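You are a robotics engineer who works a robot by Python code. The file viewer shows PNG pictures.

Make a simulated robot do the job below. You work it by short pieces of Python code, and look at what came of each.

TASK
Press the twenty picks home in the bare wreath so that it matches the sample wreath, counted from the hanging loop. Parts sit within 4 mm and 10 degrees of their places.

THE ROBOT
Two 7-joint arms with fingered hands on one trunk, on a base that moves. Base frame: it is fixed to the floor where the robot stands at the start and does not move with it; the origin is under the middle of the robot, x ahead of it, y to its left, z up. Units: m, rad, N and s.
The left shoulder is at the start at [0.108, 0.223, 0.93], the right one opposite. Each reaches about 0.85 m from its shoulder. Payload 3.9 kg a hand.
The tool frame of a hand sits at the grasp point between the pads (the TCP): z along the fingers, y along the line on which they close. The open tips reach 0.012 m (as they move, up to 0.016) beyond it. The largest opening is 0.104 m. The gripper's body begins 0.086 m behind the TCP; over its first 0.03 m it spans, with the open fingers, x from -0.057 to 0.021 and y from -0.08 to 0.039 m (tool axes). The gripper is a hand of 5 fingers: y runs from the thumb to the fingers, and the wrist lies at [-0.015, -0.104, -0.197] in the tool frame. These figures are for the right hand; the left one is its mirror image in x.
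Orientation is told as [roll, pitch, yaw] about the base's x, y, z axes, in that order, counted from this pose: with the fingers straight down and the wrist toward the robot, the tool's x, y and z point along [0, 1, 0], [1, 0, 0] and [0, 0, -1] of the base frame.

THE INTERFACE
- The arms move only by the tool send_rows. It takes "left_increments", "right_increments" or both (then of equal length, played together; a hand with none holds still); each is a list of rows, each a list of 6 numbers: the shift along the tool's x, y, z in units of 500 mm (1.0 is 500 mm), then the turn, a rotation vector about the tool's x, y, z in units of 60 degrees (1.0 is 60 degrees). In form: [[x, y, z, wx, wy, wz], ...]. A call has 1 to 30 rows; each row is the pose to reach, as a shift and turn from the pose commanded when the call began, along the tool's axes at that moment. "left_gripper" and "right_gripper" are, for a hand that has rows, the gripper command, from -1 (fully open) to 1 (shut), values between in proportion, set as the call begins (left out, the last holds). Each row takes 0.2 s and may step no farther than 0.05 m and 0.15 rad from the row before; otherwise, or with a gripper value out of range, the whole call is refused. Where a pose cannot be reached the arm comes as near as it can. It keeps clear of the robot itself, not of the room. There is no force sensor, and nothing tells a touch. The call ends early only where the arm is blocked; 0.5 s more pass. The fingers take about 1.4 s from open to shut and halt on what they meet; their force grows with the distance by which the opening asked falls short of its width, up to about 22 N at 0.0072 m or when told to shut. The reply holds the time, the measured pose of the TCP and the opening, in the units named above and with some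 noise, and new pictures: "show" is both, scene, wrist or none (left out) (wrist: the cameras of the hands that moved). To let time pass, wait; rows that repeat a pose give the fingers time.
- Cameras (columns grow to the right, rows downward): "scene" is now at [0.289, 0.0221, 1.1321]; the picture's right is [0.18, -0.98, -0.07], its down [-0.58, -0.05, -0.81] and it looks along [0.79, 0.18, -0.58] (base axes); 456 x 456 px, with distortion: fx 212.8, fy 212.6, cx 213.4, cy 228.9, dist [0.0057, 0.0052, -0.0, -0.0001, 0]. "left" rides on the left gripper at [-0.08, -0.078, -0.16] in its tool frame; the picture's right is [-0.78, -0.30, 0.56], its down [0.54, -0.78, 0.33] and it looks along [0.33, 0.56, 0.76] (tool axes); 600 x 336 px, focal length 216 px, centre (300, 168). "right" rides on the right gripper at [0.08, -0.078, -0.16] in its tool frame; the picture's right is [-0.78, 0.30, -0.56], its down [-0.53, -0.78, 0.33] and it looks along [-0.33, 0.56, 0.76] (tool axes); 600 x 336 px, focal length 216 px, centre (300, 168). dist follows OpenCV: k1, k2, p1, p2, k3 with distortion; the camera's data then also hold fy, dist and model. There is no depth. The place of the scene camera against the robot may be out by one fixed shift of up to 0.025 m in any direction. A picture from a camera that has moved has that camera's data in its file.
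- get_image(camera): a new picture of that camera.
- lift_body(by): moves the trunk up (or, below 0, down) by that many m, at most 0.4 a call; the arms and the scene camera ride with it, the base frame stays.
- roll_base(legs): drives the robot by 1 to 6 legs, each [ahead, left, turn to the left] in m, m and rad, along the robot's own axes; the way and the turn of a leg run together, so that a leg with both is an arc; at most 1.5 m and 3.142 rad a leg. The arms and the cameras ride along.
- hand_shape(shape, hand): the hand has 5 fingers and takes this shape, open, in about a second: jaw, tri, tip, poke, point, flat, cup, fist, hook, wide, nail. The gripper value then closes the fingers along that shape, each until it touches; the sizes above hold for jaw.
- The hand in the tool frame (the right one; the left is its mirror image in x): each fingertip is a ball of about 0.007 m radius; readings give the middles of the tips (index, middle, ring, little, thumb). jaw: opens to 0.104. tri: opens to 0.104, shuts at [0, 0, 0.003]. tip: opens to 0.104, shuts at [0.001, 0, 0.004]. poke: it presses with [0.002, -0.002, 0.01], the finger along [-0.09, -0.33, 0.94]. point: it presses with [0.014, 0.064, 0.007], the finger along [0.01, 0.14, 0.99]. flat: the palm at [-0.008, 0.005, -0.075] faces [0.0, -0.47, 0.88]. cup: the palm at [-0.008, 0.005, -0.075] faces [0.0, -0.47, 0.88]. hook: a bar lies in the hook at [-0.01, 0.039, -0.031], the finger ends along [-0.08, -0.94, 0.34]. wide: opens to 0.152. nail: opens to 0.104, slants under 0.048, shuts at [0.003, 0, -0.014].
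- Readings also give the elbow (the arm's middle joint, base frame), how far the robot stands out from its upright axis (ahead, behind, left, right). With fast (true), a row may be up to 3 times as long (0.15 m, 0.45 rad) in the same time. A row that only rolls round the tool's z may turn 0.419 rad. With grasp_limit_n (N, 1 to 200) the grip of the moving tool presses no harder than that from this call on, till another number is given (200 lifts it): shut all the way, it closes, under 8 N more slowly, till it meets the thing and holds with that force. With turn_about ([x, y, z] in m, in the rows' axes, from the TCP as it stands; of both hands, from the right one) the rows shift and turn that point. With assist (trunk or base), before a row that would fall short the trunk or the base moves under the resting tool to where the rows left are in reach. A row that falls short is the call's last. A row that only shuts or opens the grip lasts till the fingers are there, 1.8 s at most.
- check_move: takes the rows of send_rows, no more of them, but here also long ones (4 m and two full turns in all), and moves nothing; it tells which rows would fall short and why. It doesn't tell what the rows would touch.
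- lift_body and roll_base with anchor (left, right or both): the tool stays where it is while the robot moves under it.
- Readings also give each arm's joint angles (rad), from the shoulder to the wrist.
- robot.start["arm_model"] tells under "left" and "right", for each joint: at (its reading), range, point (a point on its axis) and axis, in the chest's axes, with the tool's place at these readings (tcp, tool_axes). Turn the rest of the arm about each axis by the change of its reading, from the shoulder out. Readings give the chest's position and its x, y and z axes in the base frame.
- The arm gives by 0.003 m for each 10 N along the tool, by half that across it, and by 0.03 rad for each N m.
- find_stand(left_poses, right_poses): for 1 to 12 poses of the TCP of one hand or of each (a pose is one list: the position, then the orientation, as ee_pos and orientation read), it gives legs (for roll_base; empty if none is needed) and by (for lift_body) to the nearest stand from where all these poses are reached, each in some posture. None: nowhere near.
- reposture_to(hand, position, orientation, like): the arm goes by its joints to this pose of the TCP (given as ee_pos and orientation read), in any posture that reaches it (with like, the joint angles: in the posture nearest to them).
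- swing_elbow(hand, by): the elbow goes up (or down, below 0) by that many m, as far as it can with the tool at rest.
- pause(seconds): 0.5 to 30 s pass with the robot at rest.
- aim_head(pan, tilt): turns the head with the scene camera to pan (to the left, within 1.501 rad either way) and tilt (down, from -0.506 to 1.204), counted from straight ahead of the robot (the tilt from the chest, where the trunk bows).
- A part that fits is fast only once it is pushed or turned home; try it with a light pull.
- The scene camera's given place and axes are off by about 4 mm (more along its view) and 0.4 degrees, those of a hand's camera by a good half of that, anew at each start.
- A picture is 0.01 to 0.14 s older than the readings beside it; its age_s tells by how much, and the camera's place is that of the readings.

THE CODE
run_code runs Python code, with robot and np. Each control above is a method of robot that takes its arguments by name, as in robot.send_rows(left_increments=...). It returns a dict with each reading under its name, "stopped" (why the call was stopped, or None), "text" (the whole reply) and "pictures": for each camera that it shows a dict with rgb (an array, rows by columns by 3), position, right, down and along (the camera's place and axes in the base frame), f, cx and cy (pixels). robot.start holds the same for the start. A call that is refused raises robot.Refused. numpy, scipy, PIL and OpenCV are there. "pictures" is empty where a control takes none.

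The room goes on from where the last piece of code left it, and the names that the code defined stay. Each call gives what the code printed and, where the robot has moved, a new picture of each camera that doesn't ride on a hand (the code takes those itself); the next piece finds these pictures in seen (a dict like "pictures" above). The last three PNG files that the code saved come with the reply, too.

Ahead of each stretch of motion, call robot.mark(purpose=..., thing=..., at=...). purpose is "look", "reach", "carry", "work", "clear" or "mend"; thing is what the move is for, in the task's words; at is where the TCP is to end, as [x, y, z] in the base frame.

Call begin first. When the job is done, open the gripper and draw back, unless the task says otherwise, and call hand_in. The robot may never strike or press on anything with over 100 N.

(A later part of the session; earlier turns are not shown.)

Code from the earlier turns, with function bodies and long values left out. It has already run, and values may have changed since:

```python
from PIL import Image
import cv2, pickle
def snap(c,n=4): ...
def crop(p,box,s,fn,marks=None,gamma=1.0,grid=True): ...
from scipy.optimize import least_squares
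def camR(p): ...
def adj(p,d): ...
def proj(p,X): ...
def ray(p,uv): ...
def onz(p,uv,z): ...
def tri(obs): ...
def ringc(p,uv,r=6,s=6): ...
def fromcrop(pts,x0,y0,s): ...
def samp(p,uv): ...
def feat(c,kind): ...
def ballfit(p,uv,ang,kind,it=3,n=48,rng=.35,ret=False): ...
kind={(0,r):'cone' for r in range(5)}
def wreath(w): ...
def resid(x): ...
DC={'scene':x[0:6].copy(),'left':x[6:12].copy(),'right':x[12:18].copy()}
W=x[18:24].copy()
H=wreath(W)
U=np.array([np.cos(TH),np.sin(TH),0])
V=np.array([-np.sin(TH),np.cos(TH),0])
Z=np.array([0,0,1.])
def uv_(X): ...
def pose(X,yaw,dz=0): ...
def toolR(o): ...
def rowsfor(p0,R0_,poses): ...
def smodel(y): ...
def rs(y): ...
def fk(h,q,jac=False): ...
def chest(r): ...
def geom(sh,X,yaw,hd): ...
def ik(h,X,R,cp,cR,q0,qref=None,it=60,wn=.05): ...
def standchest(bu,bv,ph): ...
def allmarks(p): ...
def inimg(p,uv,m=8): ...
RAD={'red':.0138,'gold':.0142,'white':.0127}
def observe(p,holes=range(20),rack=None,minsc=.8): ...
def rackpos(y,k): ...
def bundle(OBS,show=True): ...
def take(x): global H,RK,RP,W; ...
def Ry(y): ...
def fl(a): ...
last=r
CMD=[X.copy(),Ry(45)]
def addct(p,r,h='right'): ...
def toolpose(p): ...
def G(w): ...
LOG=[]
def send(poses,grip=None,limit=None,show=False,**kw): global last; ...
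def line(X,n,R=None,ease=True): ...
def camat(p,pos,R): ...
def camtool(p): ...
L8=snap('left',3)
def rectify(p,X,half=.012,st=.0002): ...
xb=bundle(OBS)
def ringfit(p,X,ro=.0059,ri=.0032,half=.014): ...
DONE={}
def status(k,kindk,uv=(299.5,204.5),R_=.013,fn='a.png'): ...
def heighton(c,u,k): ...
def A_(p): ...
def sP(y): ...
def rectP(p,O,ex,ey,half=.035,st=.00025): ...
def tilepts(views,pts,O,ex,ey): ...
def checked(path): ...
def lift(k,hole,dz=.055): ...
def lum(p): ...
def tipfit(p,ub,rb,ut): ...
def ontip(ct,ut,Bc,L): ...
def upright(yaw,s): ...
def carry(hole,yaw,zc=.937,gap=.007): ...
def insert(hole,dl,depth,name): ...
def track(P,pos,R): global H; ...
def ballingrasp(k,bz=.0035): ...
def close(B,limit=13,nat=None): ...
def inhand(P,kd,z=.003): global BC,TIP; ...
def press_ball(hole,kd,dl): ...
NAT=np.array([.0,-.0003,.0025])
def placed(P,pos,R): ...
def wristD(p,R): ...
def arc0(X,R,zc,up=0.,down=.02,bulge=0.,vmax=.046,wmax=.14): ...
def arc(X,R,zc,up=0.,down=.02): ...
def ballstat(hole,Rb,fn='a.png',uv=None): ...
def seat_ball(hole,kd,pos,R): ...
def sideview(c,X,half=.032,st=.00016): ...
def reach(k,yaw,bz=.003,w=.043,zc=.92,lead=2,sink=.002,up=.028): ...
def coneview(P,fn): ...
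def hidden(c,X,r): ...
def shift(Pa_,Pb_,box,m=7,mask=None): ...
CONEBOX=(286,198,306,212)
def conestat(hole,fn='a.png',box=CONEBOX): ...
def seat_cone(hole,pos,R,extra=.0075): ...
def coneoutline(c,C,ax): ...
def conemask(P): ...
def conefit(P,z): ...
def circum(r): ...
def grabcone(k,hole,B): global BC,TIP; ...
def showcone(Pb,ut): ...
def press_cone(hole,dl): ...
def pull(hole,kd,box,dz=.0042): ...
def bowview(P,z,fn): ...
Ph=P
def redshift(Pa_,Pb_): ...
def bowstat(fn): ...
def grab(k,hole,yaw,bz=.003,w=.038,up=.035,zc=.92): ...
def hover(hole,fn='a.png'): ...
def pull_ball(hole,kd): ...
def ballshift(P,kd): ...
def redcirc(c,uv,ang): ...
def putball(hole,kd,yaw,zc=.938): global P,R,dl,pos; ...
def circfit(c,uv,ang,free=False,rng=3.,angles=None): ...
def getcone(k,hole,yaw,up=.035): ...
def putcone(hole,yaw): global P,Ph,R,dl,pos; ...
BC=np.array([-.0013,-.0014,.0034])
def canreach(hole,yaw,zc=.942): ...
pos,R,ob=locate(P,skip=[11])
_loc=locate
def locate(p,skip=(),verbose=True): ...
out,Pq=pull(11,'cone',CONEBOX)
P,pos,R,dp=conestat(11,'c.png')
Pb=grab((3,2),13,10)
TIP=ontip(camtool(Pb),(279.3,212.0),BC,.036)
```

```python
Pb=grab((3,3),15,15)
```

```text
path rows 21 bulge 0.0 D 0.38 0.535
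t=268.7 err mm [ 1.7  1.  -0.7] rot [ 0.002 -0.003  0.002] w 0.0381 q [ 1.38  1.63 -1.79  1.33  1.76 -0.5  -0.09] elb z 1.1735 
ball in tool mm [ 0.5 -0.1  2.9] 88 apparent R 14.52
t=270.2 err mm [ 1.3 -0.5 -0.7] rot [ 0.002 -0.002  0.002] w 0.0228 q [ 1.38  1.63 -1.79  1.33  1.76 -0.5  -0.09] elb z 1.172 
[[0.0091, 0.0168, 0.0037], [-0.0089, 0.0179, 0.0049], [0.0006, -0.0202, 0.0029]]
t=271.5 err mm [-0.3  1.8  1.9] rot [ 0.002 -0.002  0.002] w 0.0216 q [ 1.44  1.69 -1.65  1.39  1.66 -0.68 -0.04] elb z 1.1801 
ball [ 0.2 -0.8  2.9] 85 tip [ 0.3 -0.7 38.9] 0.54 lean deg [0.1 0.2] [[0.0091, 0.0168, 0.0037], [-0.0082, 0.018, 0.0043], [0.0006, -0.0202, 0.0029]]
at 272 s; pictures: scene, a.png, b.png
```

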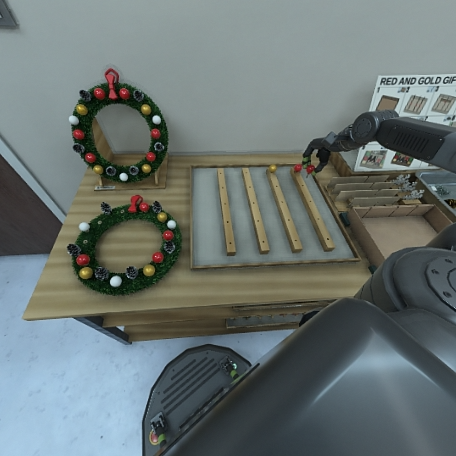

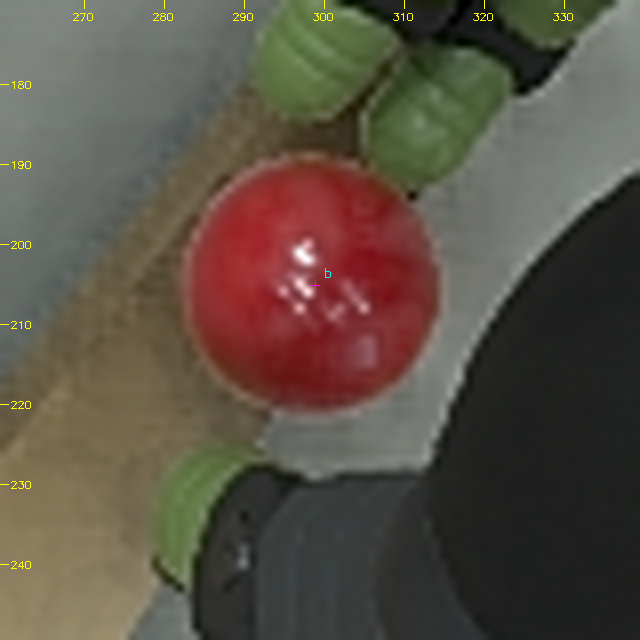

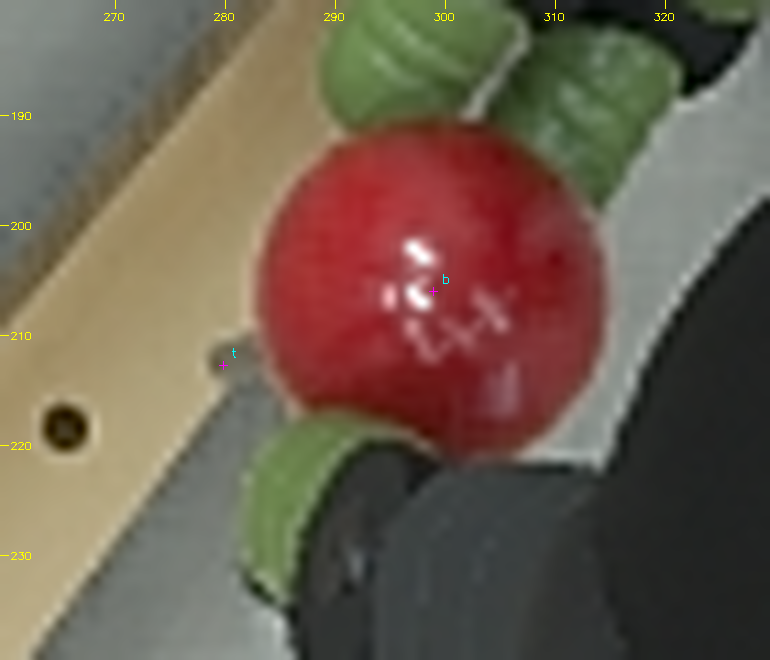

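```python
TIP=ontip(camtool(Pb),(280.1,212.3),BC,.036)
putball(15,'red',86,zc=.94)
```

```text
path rows 21 bulge 0.0 D 0.395 0.556
t=276.8 err mm [ 0.8 -1.7 -0.2] rot [ 0.002 -0.003 -0.001] w 0.0216 q [ 1.42  0.22 -1.58  1.17  1.42 -0.82 -0.  ] elb z 1.1171 
marks {'b12': 0.2, 'b13': 0.3} vs meas mm [0.5 1.7 0.2]
to go mm [-3.04  1.75 -7.99] own ring [-0.25 -2.25] 0.86
placed (height, side, n) {12: [19.1, -0.0, 78], 13: [17.7, -0.1, 68]}
shift in hand [-0.12 -0.24]
t=278.3 err mm [-0.2 -1.6 -0.1] rot [ 0.001 -0.003 -0.001] w 0.022 q [ 1.39  0.2  -1.59  1.14  1.41 -0.8  -0.01] elb z 1.1088 
marks {'b12': 0.4, 'b13': 0.6} vs meas mm [ 3.4 -2.1  0.4]
TCP-hole mm [ 0.2 -1.1 31.3] ball px [298.97 205.31] 86 slip px [ 0.1 -0.6] ball over rim, side [26.6 -0.8]
t=279.2 err mm [-0.9 -1.   6.2] rot [ 0.004 -0.001 -0.003] w 0.0206 q [ 1.37  0.2  -1.59  1.12  1.4  -0.78 -0.03] elb z 1.0995 
marks {17: 0.0, 'b12': 0.3, 'b13': 0.9} vs meas mm [ 2.3 -0.2  0.9]
TCP-hole mm [-1.6  1.5 20.6] ball px [299.02 205.67] 83 slip px [ 0.2 -0.3] ball over rim, side [17.5  1.8]
t=280.1 err mm [-0.2 -0.5 -0.9] rot [-0.002 -0.001 -0.002] w 0.0214 q [ 1.37  0.2  -1.58  1.13  1.4  -0.79 -0.01] elb z 1.1025 
hand rose 3.3 mm; wreath shift px [-0.22 -0.02] 0.78 pick shift px [-0.34  0.33] -> came out -0.4 mm
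marks {'b12': 0.4, 'b13': 1.0} vs meas mm [ 3.9 -3.3 -1.9]
TCP-hole mm [-0.8 -1.3 21.7] ball px [298.68 206.13] 83 slip px [-0.1  0.2] ball over rim, side [15.1 -0.7]
wreath [0.6138 0.2307 0.8292 0.3266]
at 280 s; pictures: scene, c.png, a.png, b.png
```

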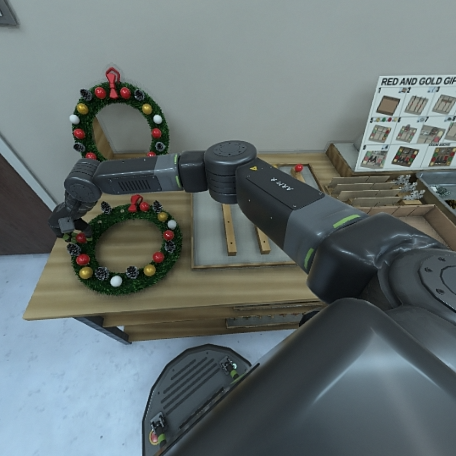

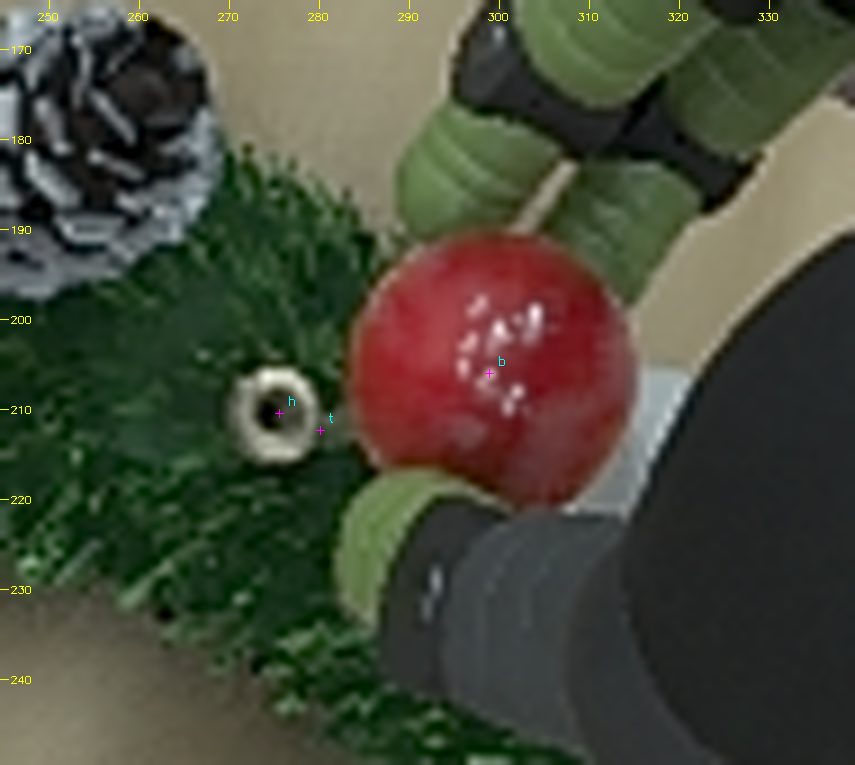

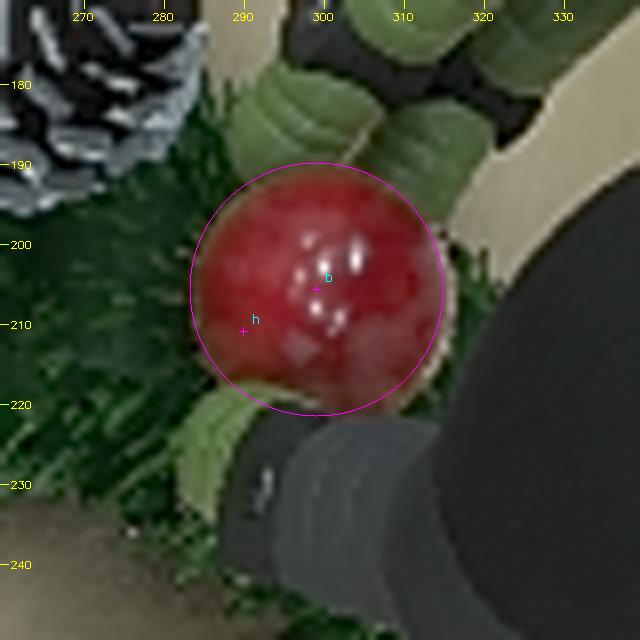

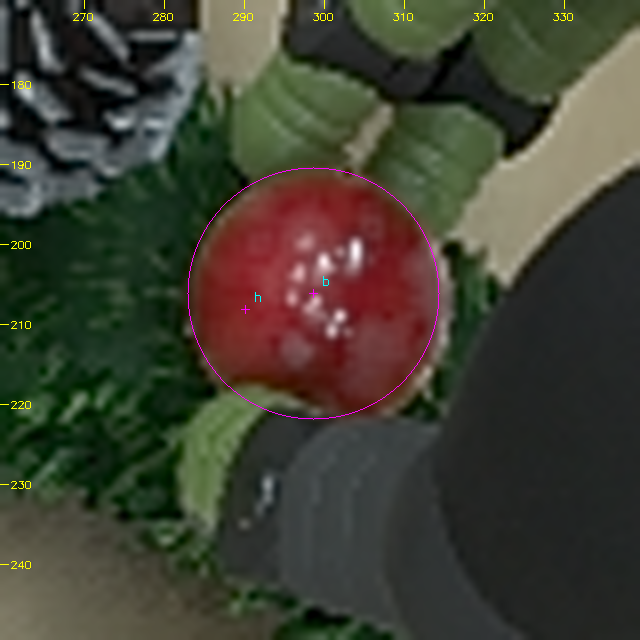

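```python
Pb=grab((2,4),17,15)
def wreathfix(show='c.png'):
    global H
    Lc=snap('left',4); Sc=snap('scene',6); cams=[]
    la=A_(L8); cams.append(la|{'rgb':Lc['rgb']})
    cams.append(adj(Sc,DC['scene']+xb[30+6*10:36+6*10]))
    for it in range(2):
        obs=[]
        for ci,c in enumerate(cams):
            for k in range(20):
                if k not in DONE:
                    if inimg(c,proj(c,H[k])[0]):
                        u,sc,_=ringfit(c,H[k],half=.016)
                        if sc>.8: obs.append((c,k,0,u,.2 if ci==0 else .5))
                elif DONE[k] in RAD:
                    Rb=RAD[DONE[k]]; X=H[k]+[0,0,Rb+.004]; uv=proj(c,X)[0]
                    if inimg(c,uv,12):
                        u,a,n=circfit(c,uv,Rb/np.linalg.norm(X-c['position']),rng=3 if it==0 else 1.5)
                        if n>60: obs.append((c,k,Rb+.004,u,.3 if ci==0 else .6))
        f=lambda y:np.concatenate([(proj(c,wreath([y[0],y[1],W[2],y[2],W[4],W[5]])[k]+[0,0,h])[0]-u)/sg for c,k,h,u,sg in obs])
        s=least_squares(f,[W[0],W[1],W[3]],loss='soft_l1',x_scale=.001); W[[0,1,3]]=s.x; H=wreath(W)
    print('wreath',W[:4],len(obs),np.sqrt(np.mean(s.fun**2)).round(2))
    crop(Lc,(425,125,600,320),5,show,[(*proj(cams[0],H[k]+[0,0,.018*(k in DONE)])[0],k) for k in range(20)],gamma=.75)
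wreathfix()
```

```text
path rows 20 bulge 0.0 D 0.446 0.56
t=285.8 err mm [0.3 0.9 1.4] rot [ 0.001  0.001 -0.001] w 0.0375 q [ 1.32  1.31 -1.62  1.11  1.59 -0.6   0.11] elb z 1.145 
ball in tool mm [0.5 0.1 3.7] 80 apparent R 14.59
t=287.3 err mm [0.2 0.4 1.2] rot [0.003 0.001 0.   ] w 0.0227 q [ 1.32  1.31 -1.62  1.11  1.59 -0.6   0.11] elb z 1.145 
[[0.0092, 0.018, 0.0035], [-0.0086, 0.0204, 0.0042], [-0.0005, -0.018, 0.003]]
t=288.6 err mm [-0.4  0.3  0.5] rot [0.003 0.001 0.   ] w 0.0227 q [ 1.42  1.36 -1.56  1.18  1.52 -0.75  0.13] elb z 1.1603 
ball [-0.3  1.   3.6] 73 tip [-0.3 -0.5 39.6] 0.63 lean deg [-0.  -2.4] [[0.0092, 0.018, 0.0035], [-0.0086, 0.0204, 0.0042], [-0.0005, -0.018, 0.003]]
wreath [0.6125 0.2287 0.8292 0.3034] 18 0.76
at 289 s; pictures: scene, a.png, b.png, c.png
```

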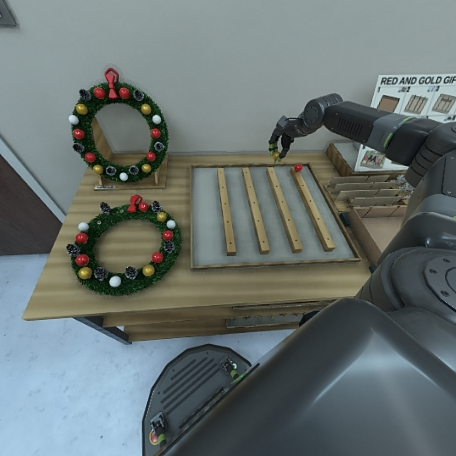

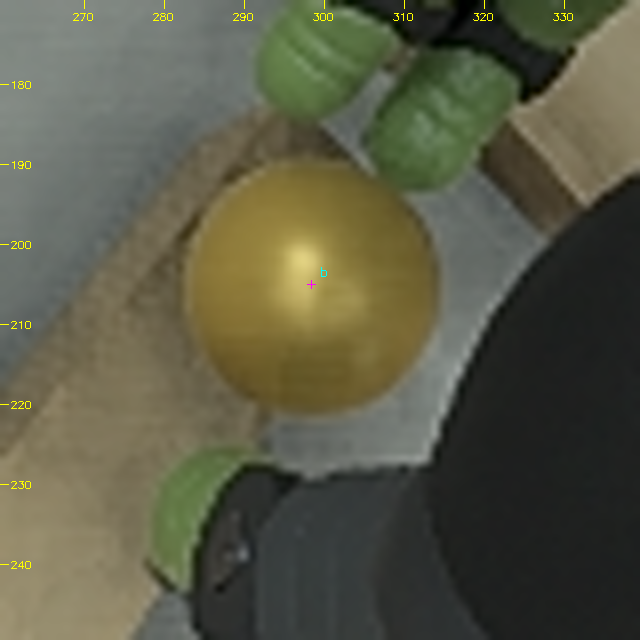

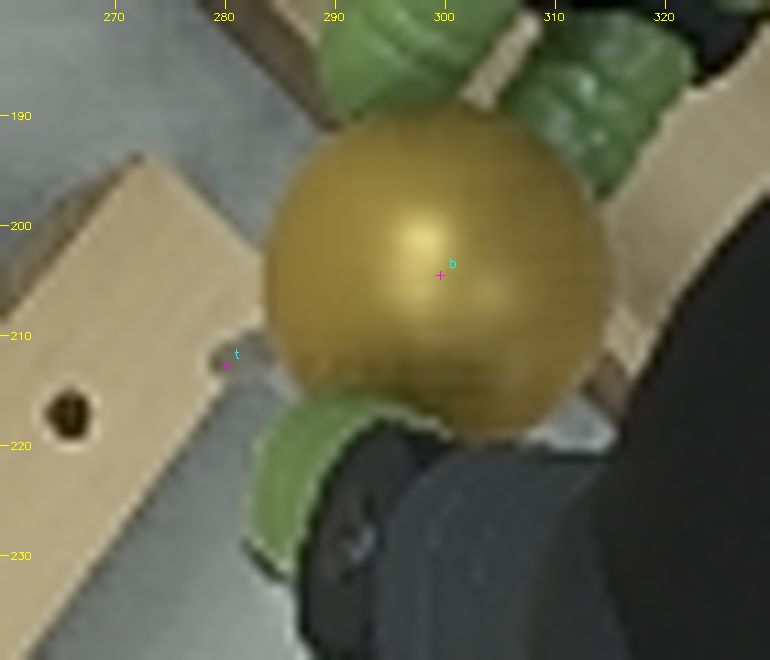

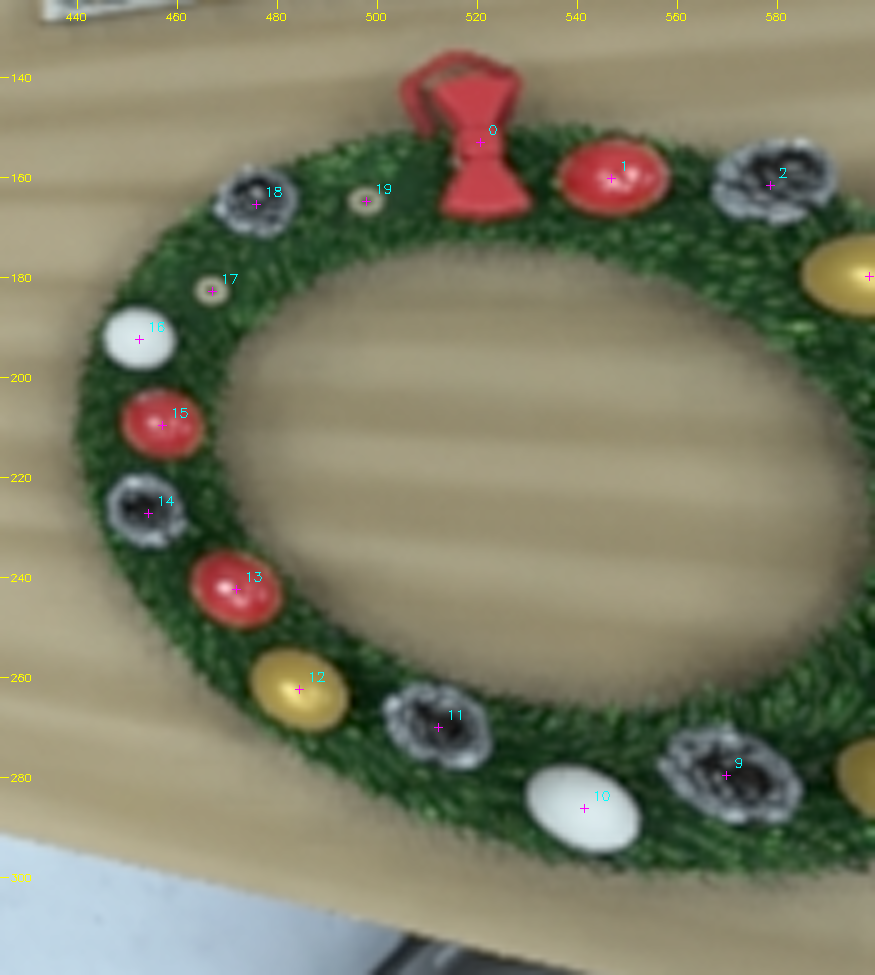

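```python
TIP=ontip(camtool(Pb),(280.2,212.5),BC,.036)
putball(17,'gold',54,zc=.94)
```

```text
path rows 18 bulge 0.0 D 0.454 0.545
t=293.3 err mm [0.3 1.1 0.6] rot [-0.001 -0.    -0.004] w 0.0239 q [ 1.44  0.27 -1.62  1.21  1.   -0.87  0.75] elb z 1.1205 
marks {19: 0.0, 'b16': 0.5, 'b13': 0.1} vs meas mm [ 0.6 -0.1  0.7]
to go mm [-0.72 -0.98 -9.28] own ring [0.   0.06] 0.86
placed (height, side, n) {16: [16.3, -0.4, 90], 13: [8.8, 0.3, 69], 15: [14.6, -1.6, 65]}
shift in hand [0.13 0.44]
t=294.6 err mm [0.  0.4 2.3] rot [-0.001 -0.    -0.004] w 0.0236 q [ 1.41  0.27 -1.63  1.2   0.98 -0.85  0.76] elb z 1.1111 
marks {'b16': 0.4, 'b15': 0.3} vs meas mm [ 1.1  1.1 -0.6]
TCP-hole mm [-0.2 -0.5 31.9] ball px [299.64 204.66] 81 slip px [0.2 0.2] ball over rim, side [29.3  0.1]
t=295.7 err mm [0.  1.  6.2] rot [ 0.002  0.001 -0.003] w 0.0221 q [ 1.39  0.26 -1.63  1.18  0.96 -0.83  0.76] elb z 1.106 
marks {'b16': 0.2, 'b13': 0.1} vs meas mm [-0.5 -0.7  1. ]
TCP-hole mm [-1.8 -1.7 22.3] ball px [299.55 203.72] 67 slip px [ 0.1 -0.8] ball over rim, side [17.6  0.6]
t=296.6 err mm [ 0.4 -0.9 -2.3] rot [-0.003  0.001 -0.002] w 0.0213 q [ 1.4   0.26 -1.65  1.19  0.98 -0.83  0.77] elb z 1.109 
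hand rose 1.9 mm; wreath shift px [-1.    0.25] 0.73 pick shift px [0.  1.4] -> came out 0.8 mm
marks {'b16': 0.0, 'b13': 0.0} vs meas mm [1.4 1.1 0.3]
TCP-hole mm [-0.9 -0.9 23.5] ball px [299.61 204.97] 73 slip px [0.1 0.5] ball over rim, side [19.5 -0.2]
wreath [0.6121 0.2277 0.8292 0.3073]
at 297 s; pictures: scene, c.png, a.png, b.png
```

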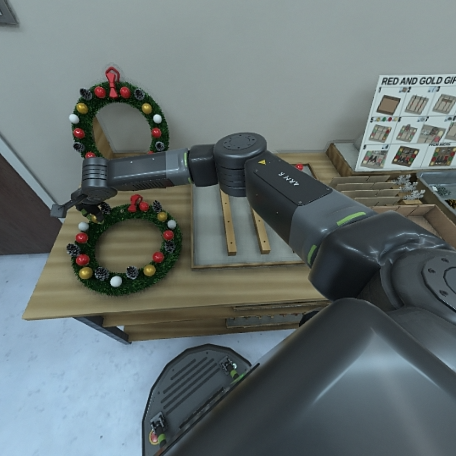

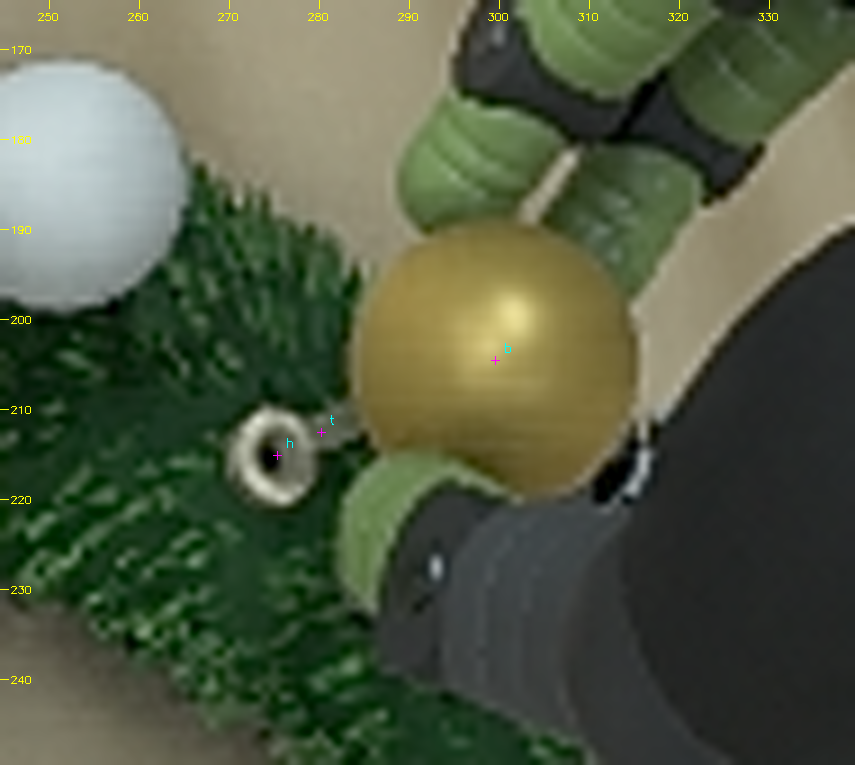

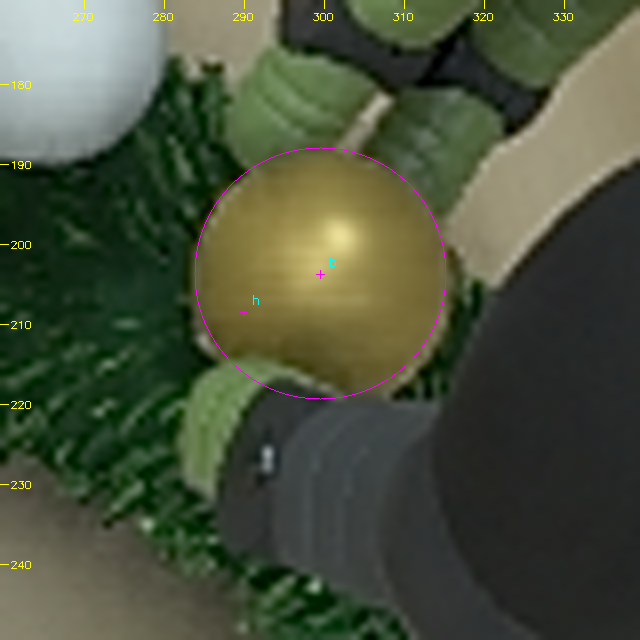

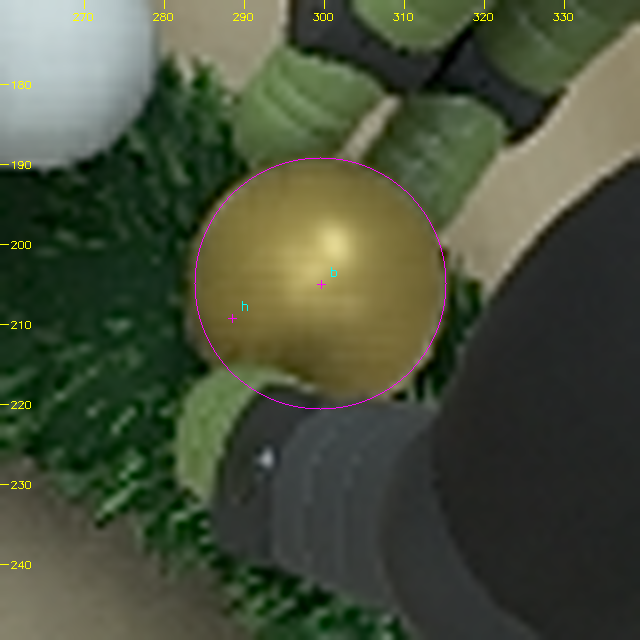

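```python
P1=snap('right',4); z1=last['right_ee_pos'][2]
send(line(CMD[0]+[0,0,.0025],1,ease=False)); P2=snap('right',4)
print('rose',last['right_ee_pos'][2]-z1,'wreath',shift(P1,P2,(262,192,280,226)),'ball',shift(P1,P2,(290,192,312,212)))
Image.fromarray(np.hstack([crop(P_,(250,165,330,245),8,None,gamma=.7) for P_ in(P1,P2)])).save('a.png')
```

```text
t=297.4 err mm [ 1.2 -0.5 -0.7] rot [-0.002  0.001 -0.003] w 0.0212 q [ 1.41  0.26 -1.65  1.19  0.98 -0.83  0.77] elb z 1.1096 
rose 0.0041000000000001036 wreath (array([-0.2713,  0.4028]), 0.6774294972419739) ball (array([-0.1569,  0.1964]), 0.9951531291007996)
at 297 s; pictures: scene, a.png
```

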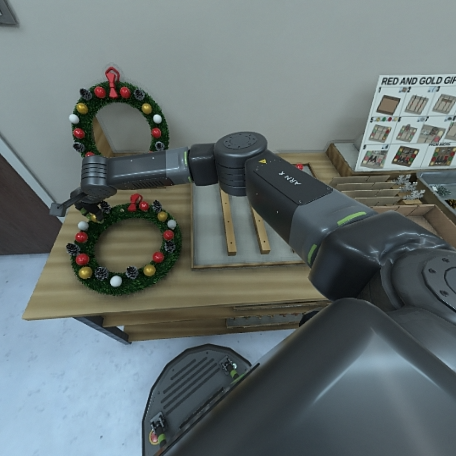

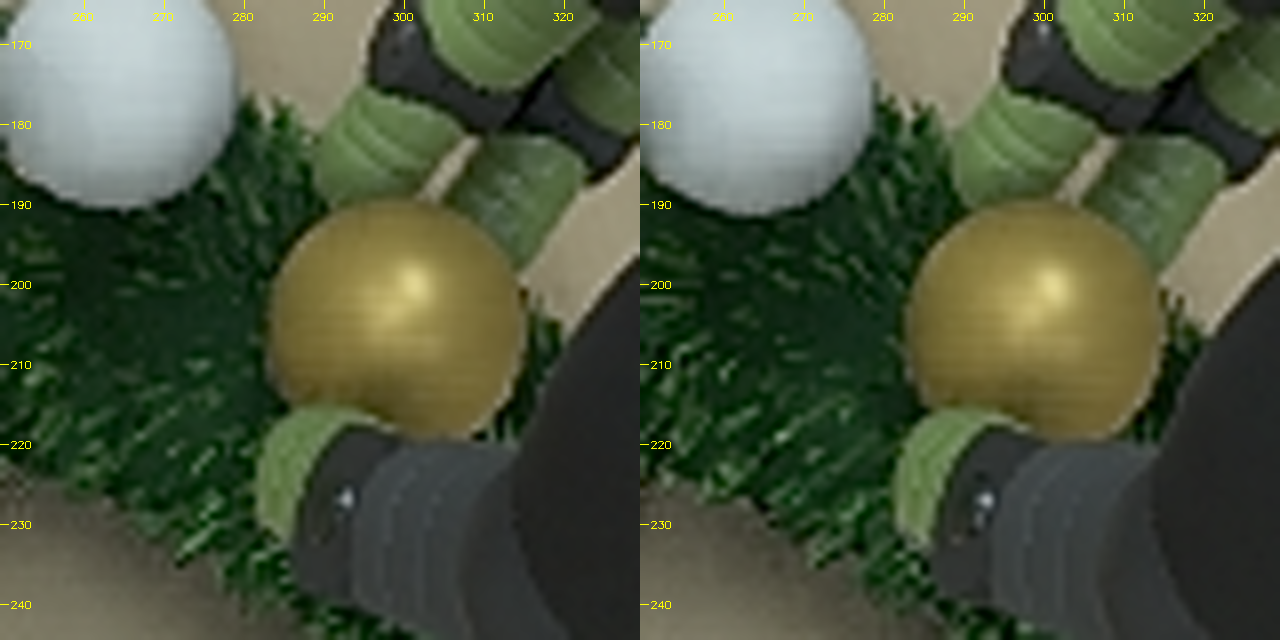

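```python
def grab(k,hole,yaw,bz=.003,w=.038,up=.035,zc=.92,sink=.002):
    reach(k,yaw,bz=bz,w=w,up=up,zc=zc,sink=sink); B=ballingrasp(k); z0=last['right_ee_pos'][2]
    assert np.abs(B[:2]).max()<.004
    B2=B.copy()
    if abs(B[2]-NAT[2])<.0015: B2[2]=NAT[2]
    close(B2); z=B[2]+(last['right_ee_pos'][2]-z0)*.4+(CMD[0][2]-LOG[-2][1][2])*.5
    Pb=lift(k,hole); inhand(Pb,kind[k],z); return Pb
Pb=grab((3,4),19,-3,sink=.0045); wreathfix()
```

```text
path rows 21 bulge 0.0 D 0.436 0.574
t=302.4 err mm [ 1.8 -2.2 -1.2] rot [ 0.    -0.001  0.   ] w 0.0382 q [ 1.3   1.38 -1.65  1.    1.53 -0.59  0.32] elb z 1.1524 
ball in tool mm [2.5 0.6 2.3] 87 apparent R 14.66
t=304.3 err mm [ 0.6 -1.7 -1.3] rot [ 0.    -0.001  0.   ] w 0.0227 q [ 1.3   1.38 -1.65  1.01  1.51 -0.59  0.34] elb z 1.152 
[[0.0092, 0.0177, 0.0044], [-0.0084, 0.0187, 0.0039], [0.0006, -0.0197, 0.0031]]
t=305.8 err mm [ 1.6 -1.3 -0.3] rot [0. 0. 0.] w 0.0207 q [ 1.4   1.43 -1.57  1.08  1.44 -0.75  0.34] elb z 1.1657 
ball [ 1.8 -0.4  2.3] 84 tip [ 2.4 -2.2 38.2] 0.51 lean deg [ 1.  -2.9] [[0.0092, 0.0177, 0.0044], [-0.0098, 0.0173, 0.0036], [0.0013, -0.0201, 0.003]]
wreath [0.6118 0.229  0.8292 0.3079] 18 0.85
at 306 s; pictures: scene, a.png, b.png, c.png
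```

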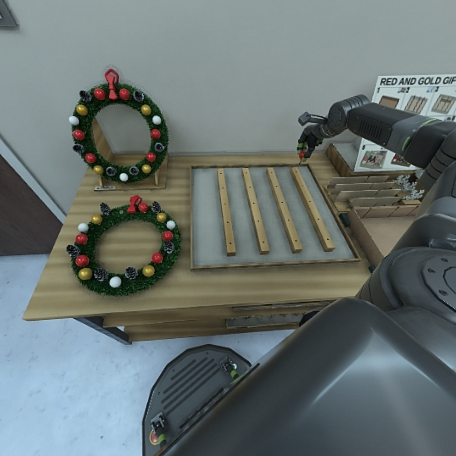

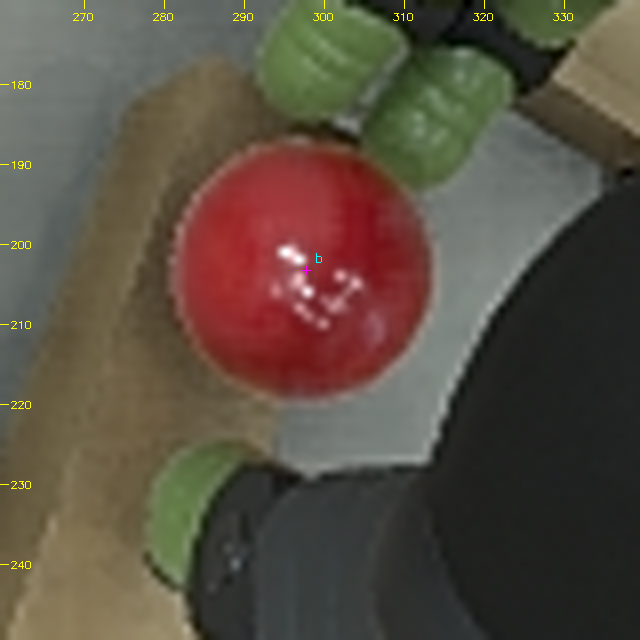

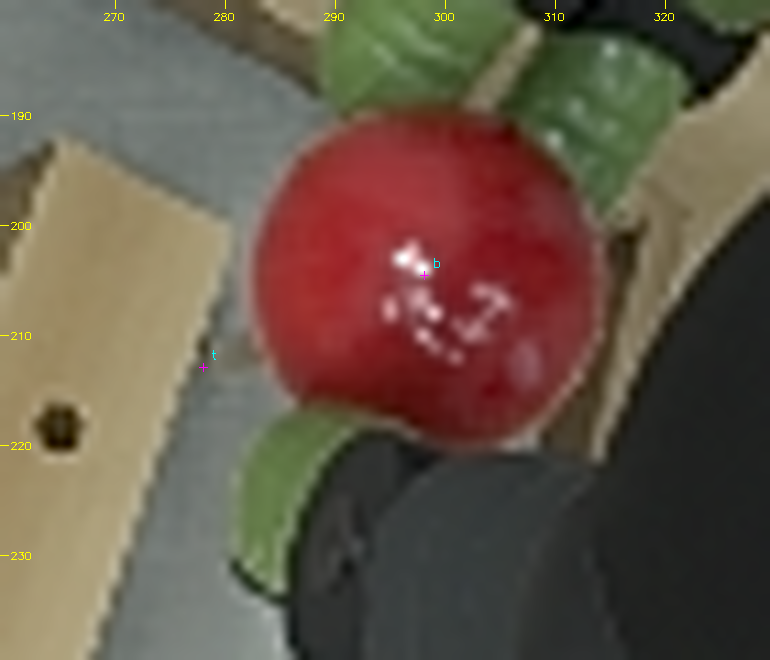

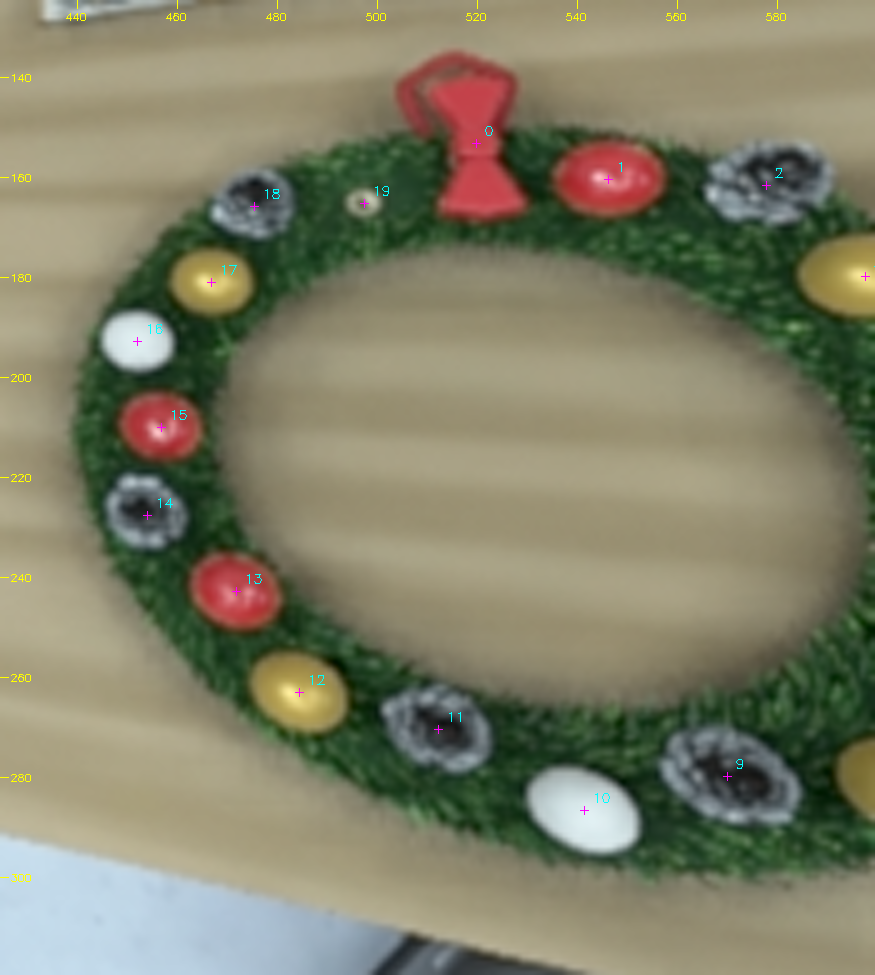

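```python
inhand(Pb,'red',.003); TIP=ontip(camtool(Pb),(279.0,212.2),BC,.036)
P,pos,R,dl=carry(19,15,zc=.94,gap=.009); placed(P,pos,R); print(ballshift(P,'red'))
P=snap('right',8); u=proj(camtool(P),TIP)[0]; im=crop(P,(264,201,292,225),30,None,gamma=.55); cv2.circle(im,(int((u[0]-263.5)*30),int((u[1]-200.5)*30)),55,(255,0,255),1); Image.fromarray(im).save('b.png')
```

```text
ball [ 1.4 -0.   3. ] 86 tip [ 2.1 -2.  38.9] 0.51 lean deg [ 1.1 -3.1] [[0.0092, 0.0177, 0.0044], [-0.0098, 0.0173, 0.0036], [0.0013, -0.0201, 0.003]]
path rows 19 bulge 0.0 D 0.445 0.559
t=310.8 err mm [ 2.  -1.7  1.8] rot [ 0.    -0.004 -0.004] w 0.0213 q [ 1.44  0.3  -1.64  1.26  0.78 -1.25  1.42] elb z 1.1253 
marks {'b16': 0.4, 'b15': 0.2, 'b17': 0.2} vs meas mm [-0.7  0.  -0.2]
to go mm [ -1.93   1.55 -10.66] own ring [-0.39  0.36] 0.92
placed (height, side, n) {16: [17.9, -0.1, 90], 1: [17.5, -2.3, 65], 15: [17.5, 0.1, 84], 17: [18.1, 0.1, 90]}
[ 0.1348 -0.2834]
at 311 s; pictures: scene, a.png, b.png
```

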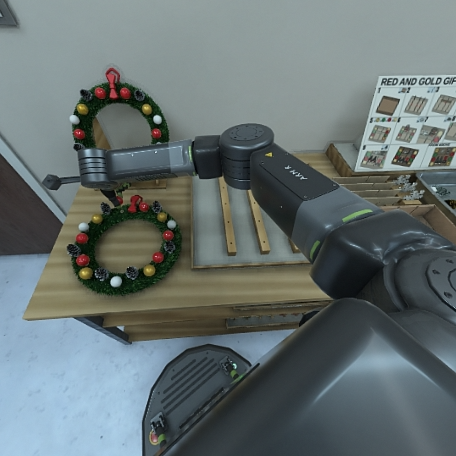

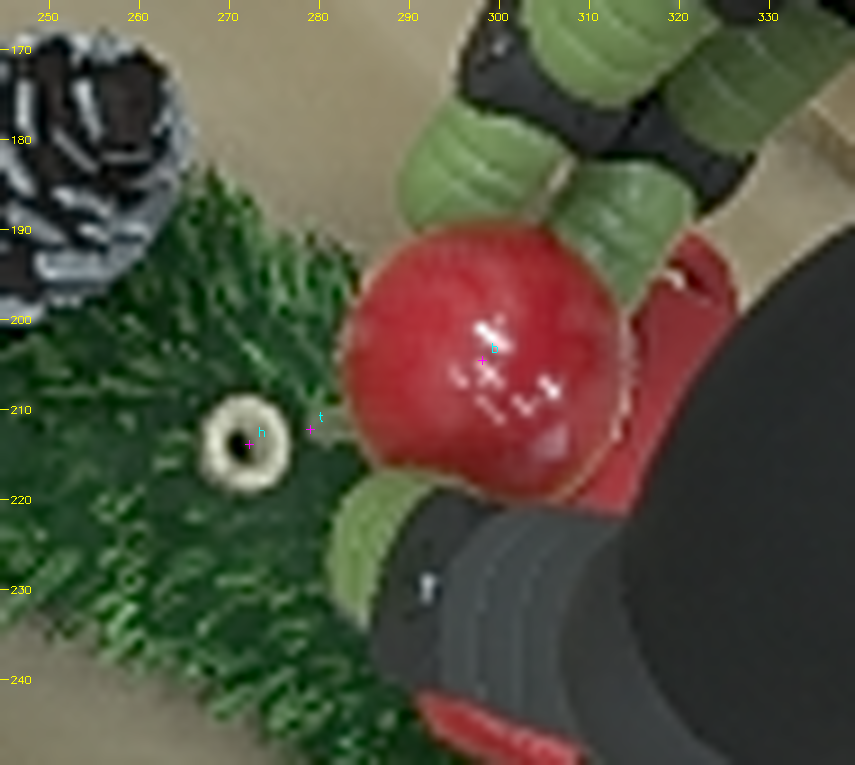

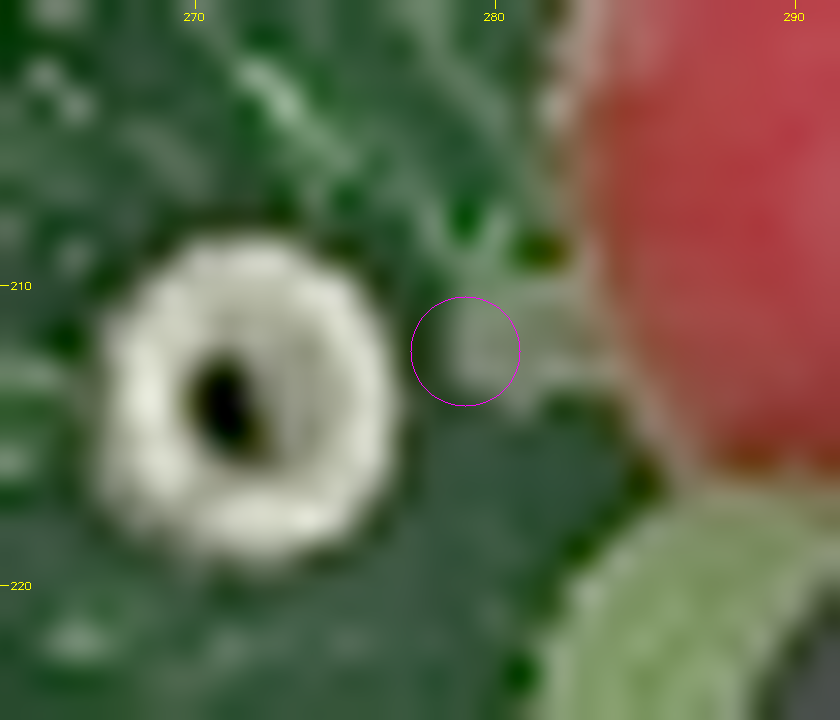

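```python
T0=TIP.copy(); TIP=ontip(camtool(P),(279.9,211.9),BC,.036); dl=dl-R@(TIP-T0); print(dl)
press_ball(19,'red',dl)
```

```text
[-0.003   0.0018 -0.0107]
t=312.4 err mm [ 1.3 -0.   0.9] rot [ 0.    -0.004 -0.004] w 0.0211 q [ 1.43  0.28 -1.67  1.23  0.78 -1.22  1.45] elb z 1.1202 
marks {'b16': 0.6, 'b15': 0.2, 'b17': 0.4} vs meas mm [0.1 0.2 0.5]
TCP-hole mm [-0.9  0.8 30.7] ball px [297.9  203.91] 77 slip px [-0.2 -0.6] ball over rim, side [25.2  2.2]
t=313.8 err mm [0.9 0.8 4.8] rot [ 0.002 -0.006 -0.005] w 0.0208 q [ 1.4   0.26 -1.67  1.2   0.76 -1.2   1.45] elb z 1.1091 
marks {'b16': 0.2, 'b1': 0.3, 'b15': 0.1, 'b17': 1.1} vs meas mm [ 1.5 -0.2  0.8]
TCP-hole mm [ 0.2  1.3 19.1] ball px [299.04 204.22] 83 slip px [ 1.  -0.3] ball over rim, side [16.4  2.2]
t=314.7 err mm [ 1.  -0.   0.5] rot [-0.004  0.001  0.   ] w 0.0208 q [ 1.41  0.27 -1.66  1.21  0.77 -1.21  1.44] elb z 1.1149 
hand rose 4.7 mm; wreath shift px [-2.29 -0.35] 0.71 pick shift px [-1.61 -0.16] -> came out 0.9 mm
marks {'b1': 0.0} vs meas mm [0.  0.6 0.2]
TCP-hole mm [-1.4  2.  23.9] ball px [297.43 203.64] 74 slip px [-0.7 -0.9] ball over rim, side [16.8  3.7]
wreath [0.612  0.2281 0.8292 0.3077]
at 315 s; pictures: scene, a.png, b.png
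```

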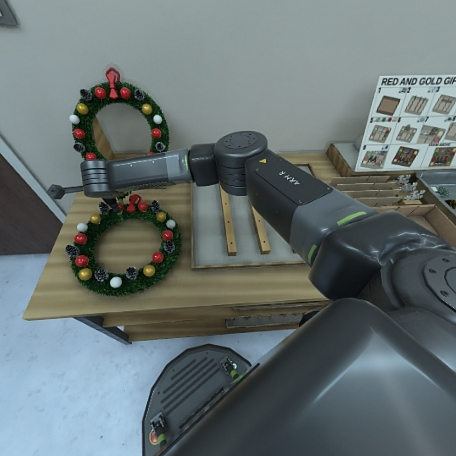

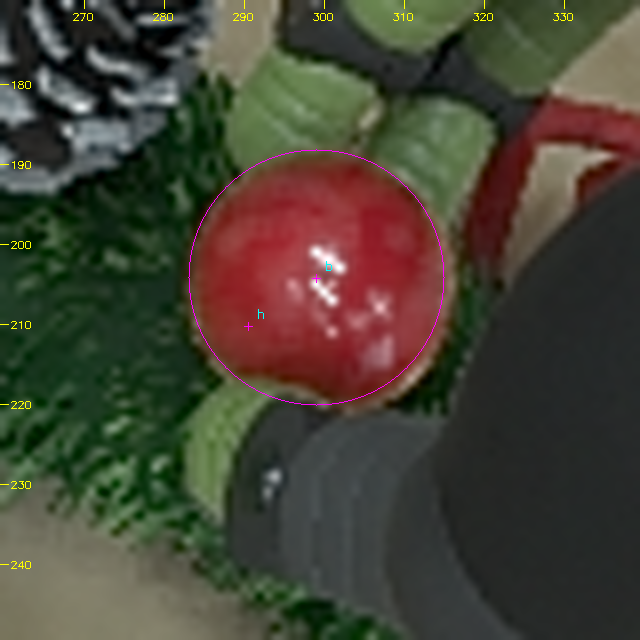

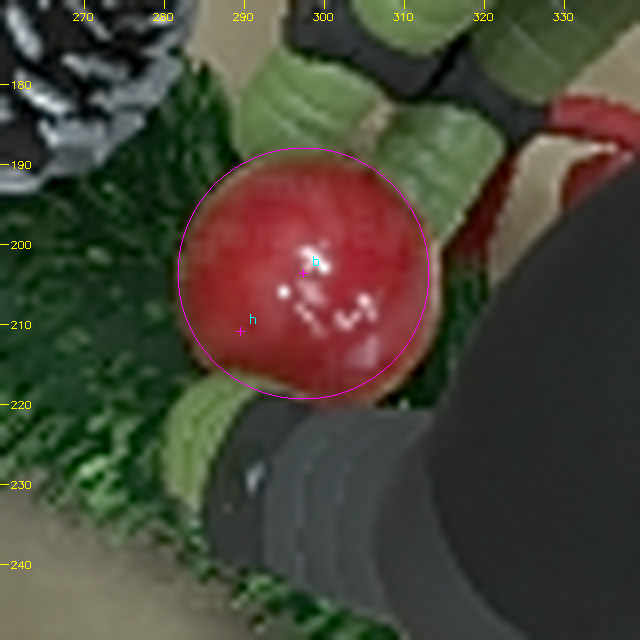

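```python
best=[]
for u_ in(.62,.68,.74):
  for v_ in(-.2,-.26):
    for z_ in(.98,1.04):
      for y in(50,65,80,95):
        X=u_*U+v_*V+z_*Z; c=camat(P,X,Ry(y)); Q=H+[0,0,.018]
        n=sum(inimg(P,proj(c,q)[0],22) and not hidden(c,q,.05) for q in Q)
        best.append((n,-z_,u_,v_,y,round(wristD(X,Ry(y)),2)))
best.sort(reverse=True); print(best[:8])
n,z_,u_,v_,y,D=[b for b in best if .27<b[5]<.56][0]; Xf=u_*U+v_*V-z_*Z; print(u_,v_,z_,y,D)
robot.mark(purpose='clear',thing='finished wreath',at=fl(Xf))
p0=CMD[0].copy()
send([(p0-[0,0,.003],CMD[1])]*2+line(p0+[0,0,.075],4),grip=G(.038))
F1=snap('right',4); l1=last
send(checked(line(Xf,12,Ry(y))),grip=-1)
F2=snap('right',8); wreathfix('c.png')
crop(F2,(0,0,400,336),4,'a.png',gamma=.75,grid=False)
Sf=snap('scene',8); crop(Sf,(55,55,195,305),5,'b.png',gamma=.8,grid=False)
```

```text
[(20, -1.04, 0.74, -0.2, 80, np.float64(0.43)), (20, -1.04, 0.74, -0.2, 65, np.float64(0.4)), (20, -1.04, 0.74, -0.26, 80, np.float64(0.42)), (20, -1.04, 0.68, -0.2, 65, np.float64(0.34)), (20, -1.04, 0.68, -0.2, 50, np.float64(0.32)), (20, -1.04, 0.68, -0.26, 65, np.float64(0.33)), (20, -1.04, 0.62, -0.2, 50, np.float64(0.27)), (20, -1.04, 0.62, -0.26, 65, np.float64(0.28))]
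0.74 -0.2 -1.04 80 0.43
t=316.5 err mm [-0.5 -0.1  0.9] rot [-0.003 -0.     0.   ] w 0.0363 q [ 1.53  0.3  -1.61  1.3   0.87 -1.32  1.39] elb z 1.1485 
t=320.0 err mm [ 0.2 -0.   2.1] rot [ 0.001  0.001 -0.003] w 0.0977 q [ 1.61  1.22 -1.39  1.8   1.79 -1.13 -0.29] elb z 1.1838 
wreath [0.6094 0.2298 0.8292 0.3178] 19 1.57
at 334 s; pictures: scene, c.png, a.png, b.png
```

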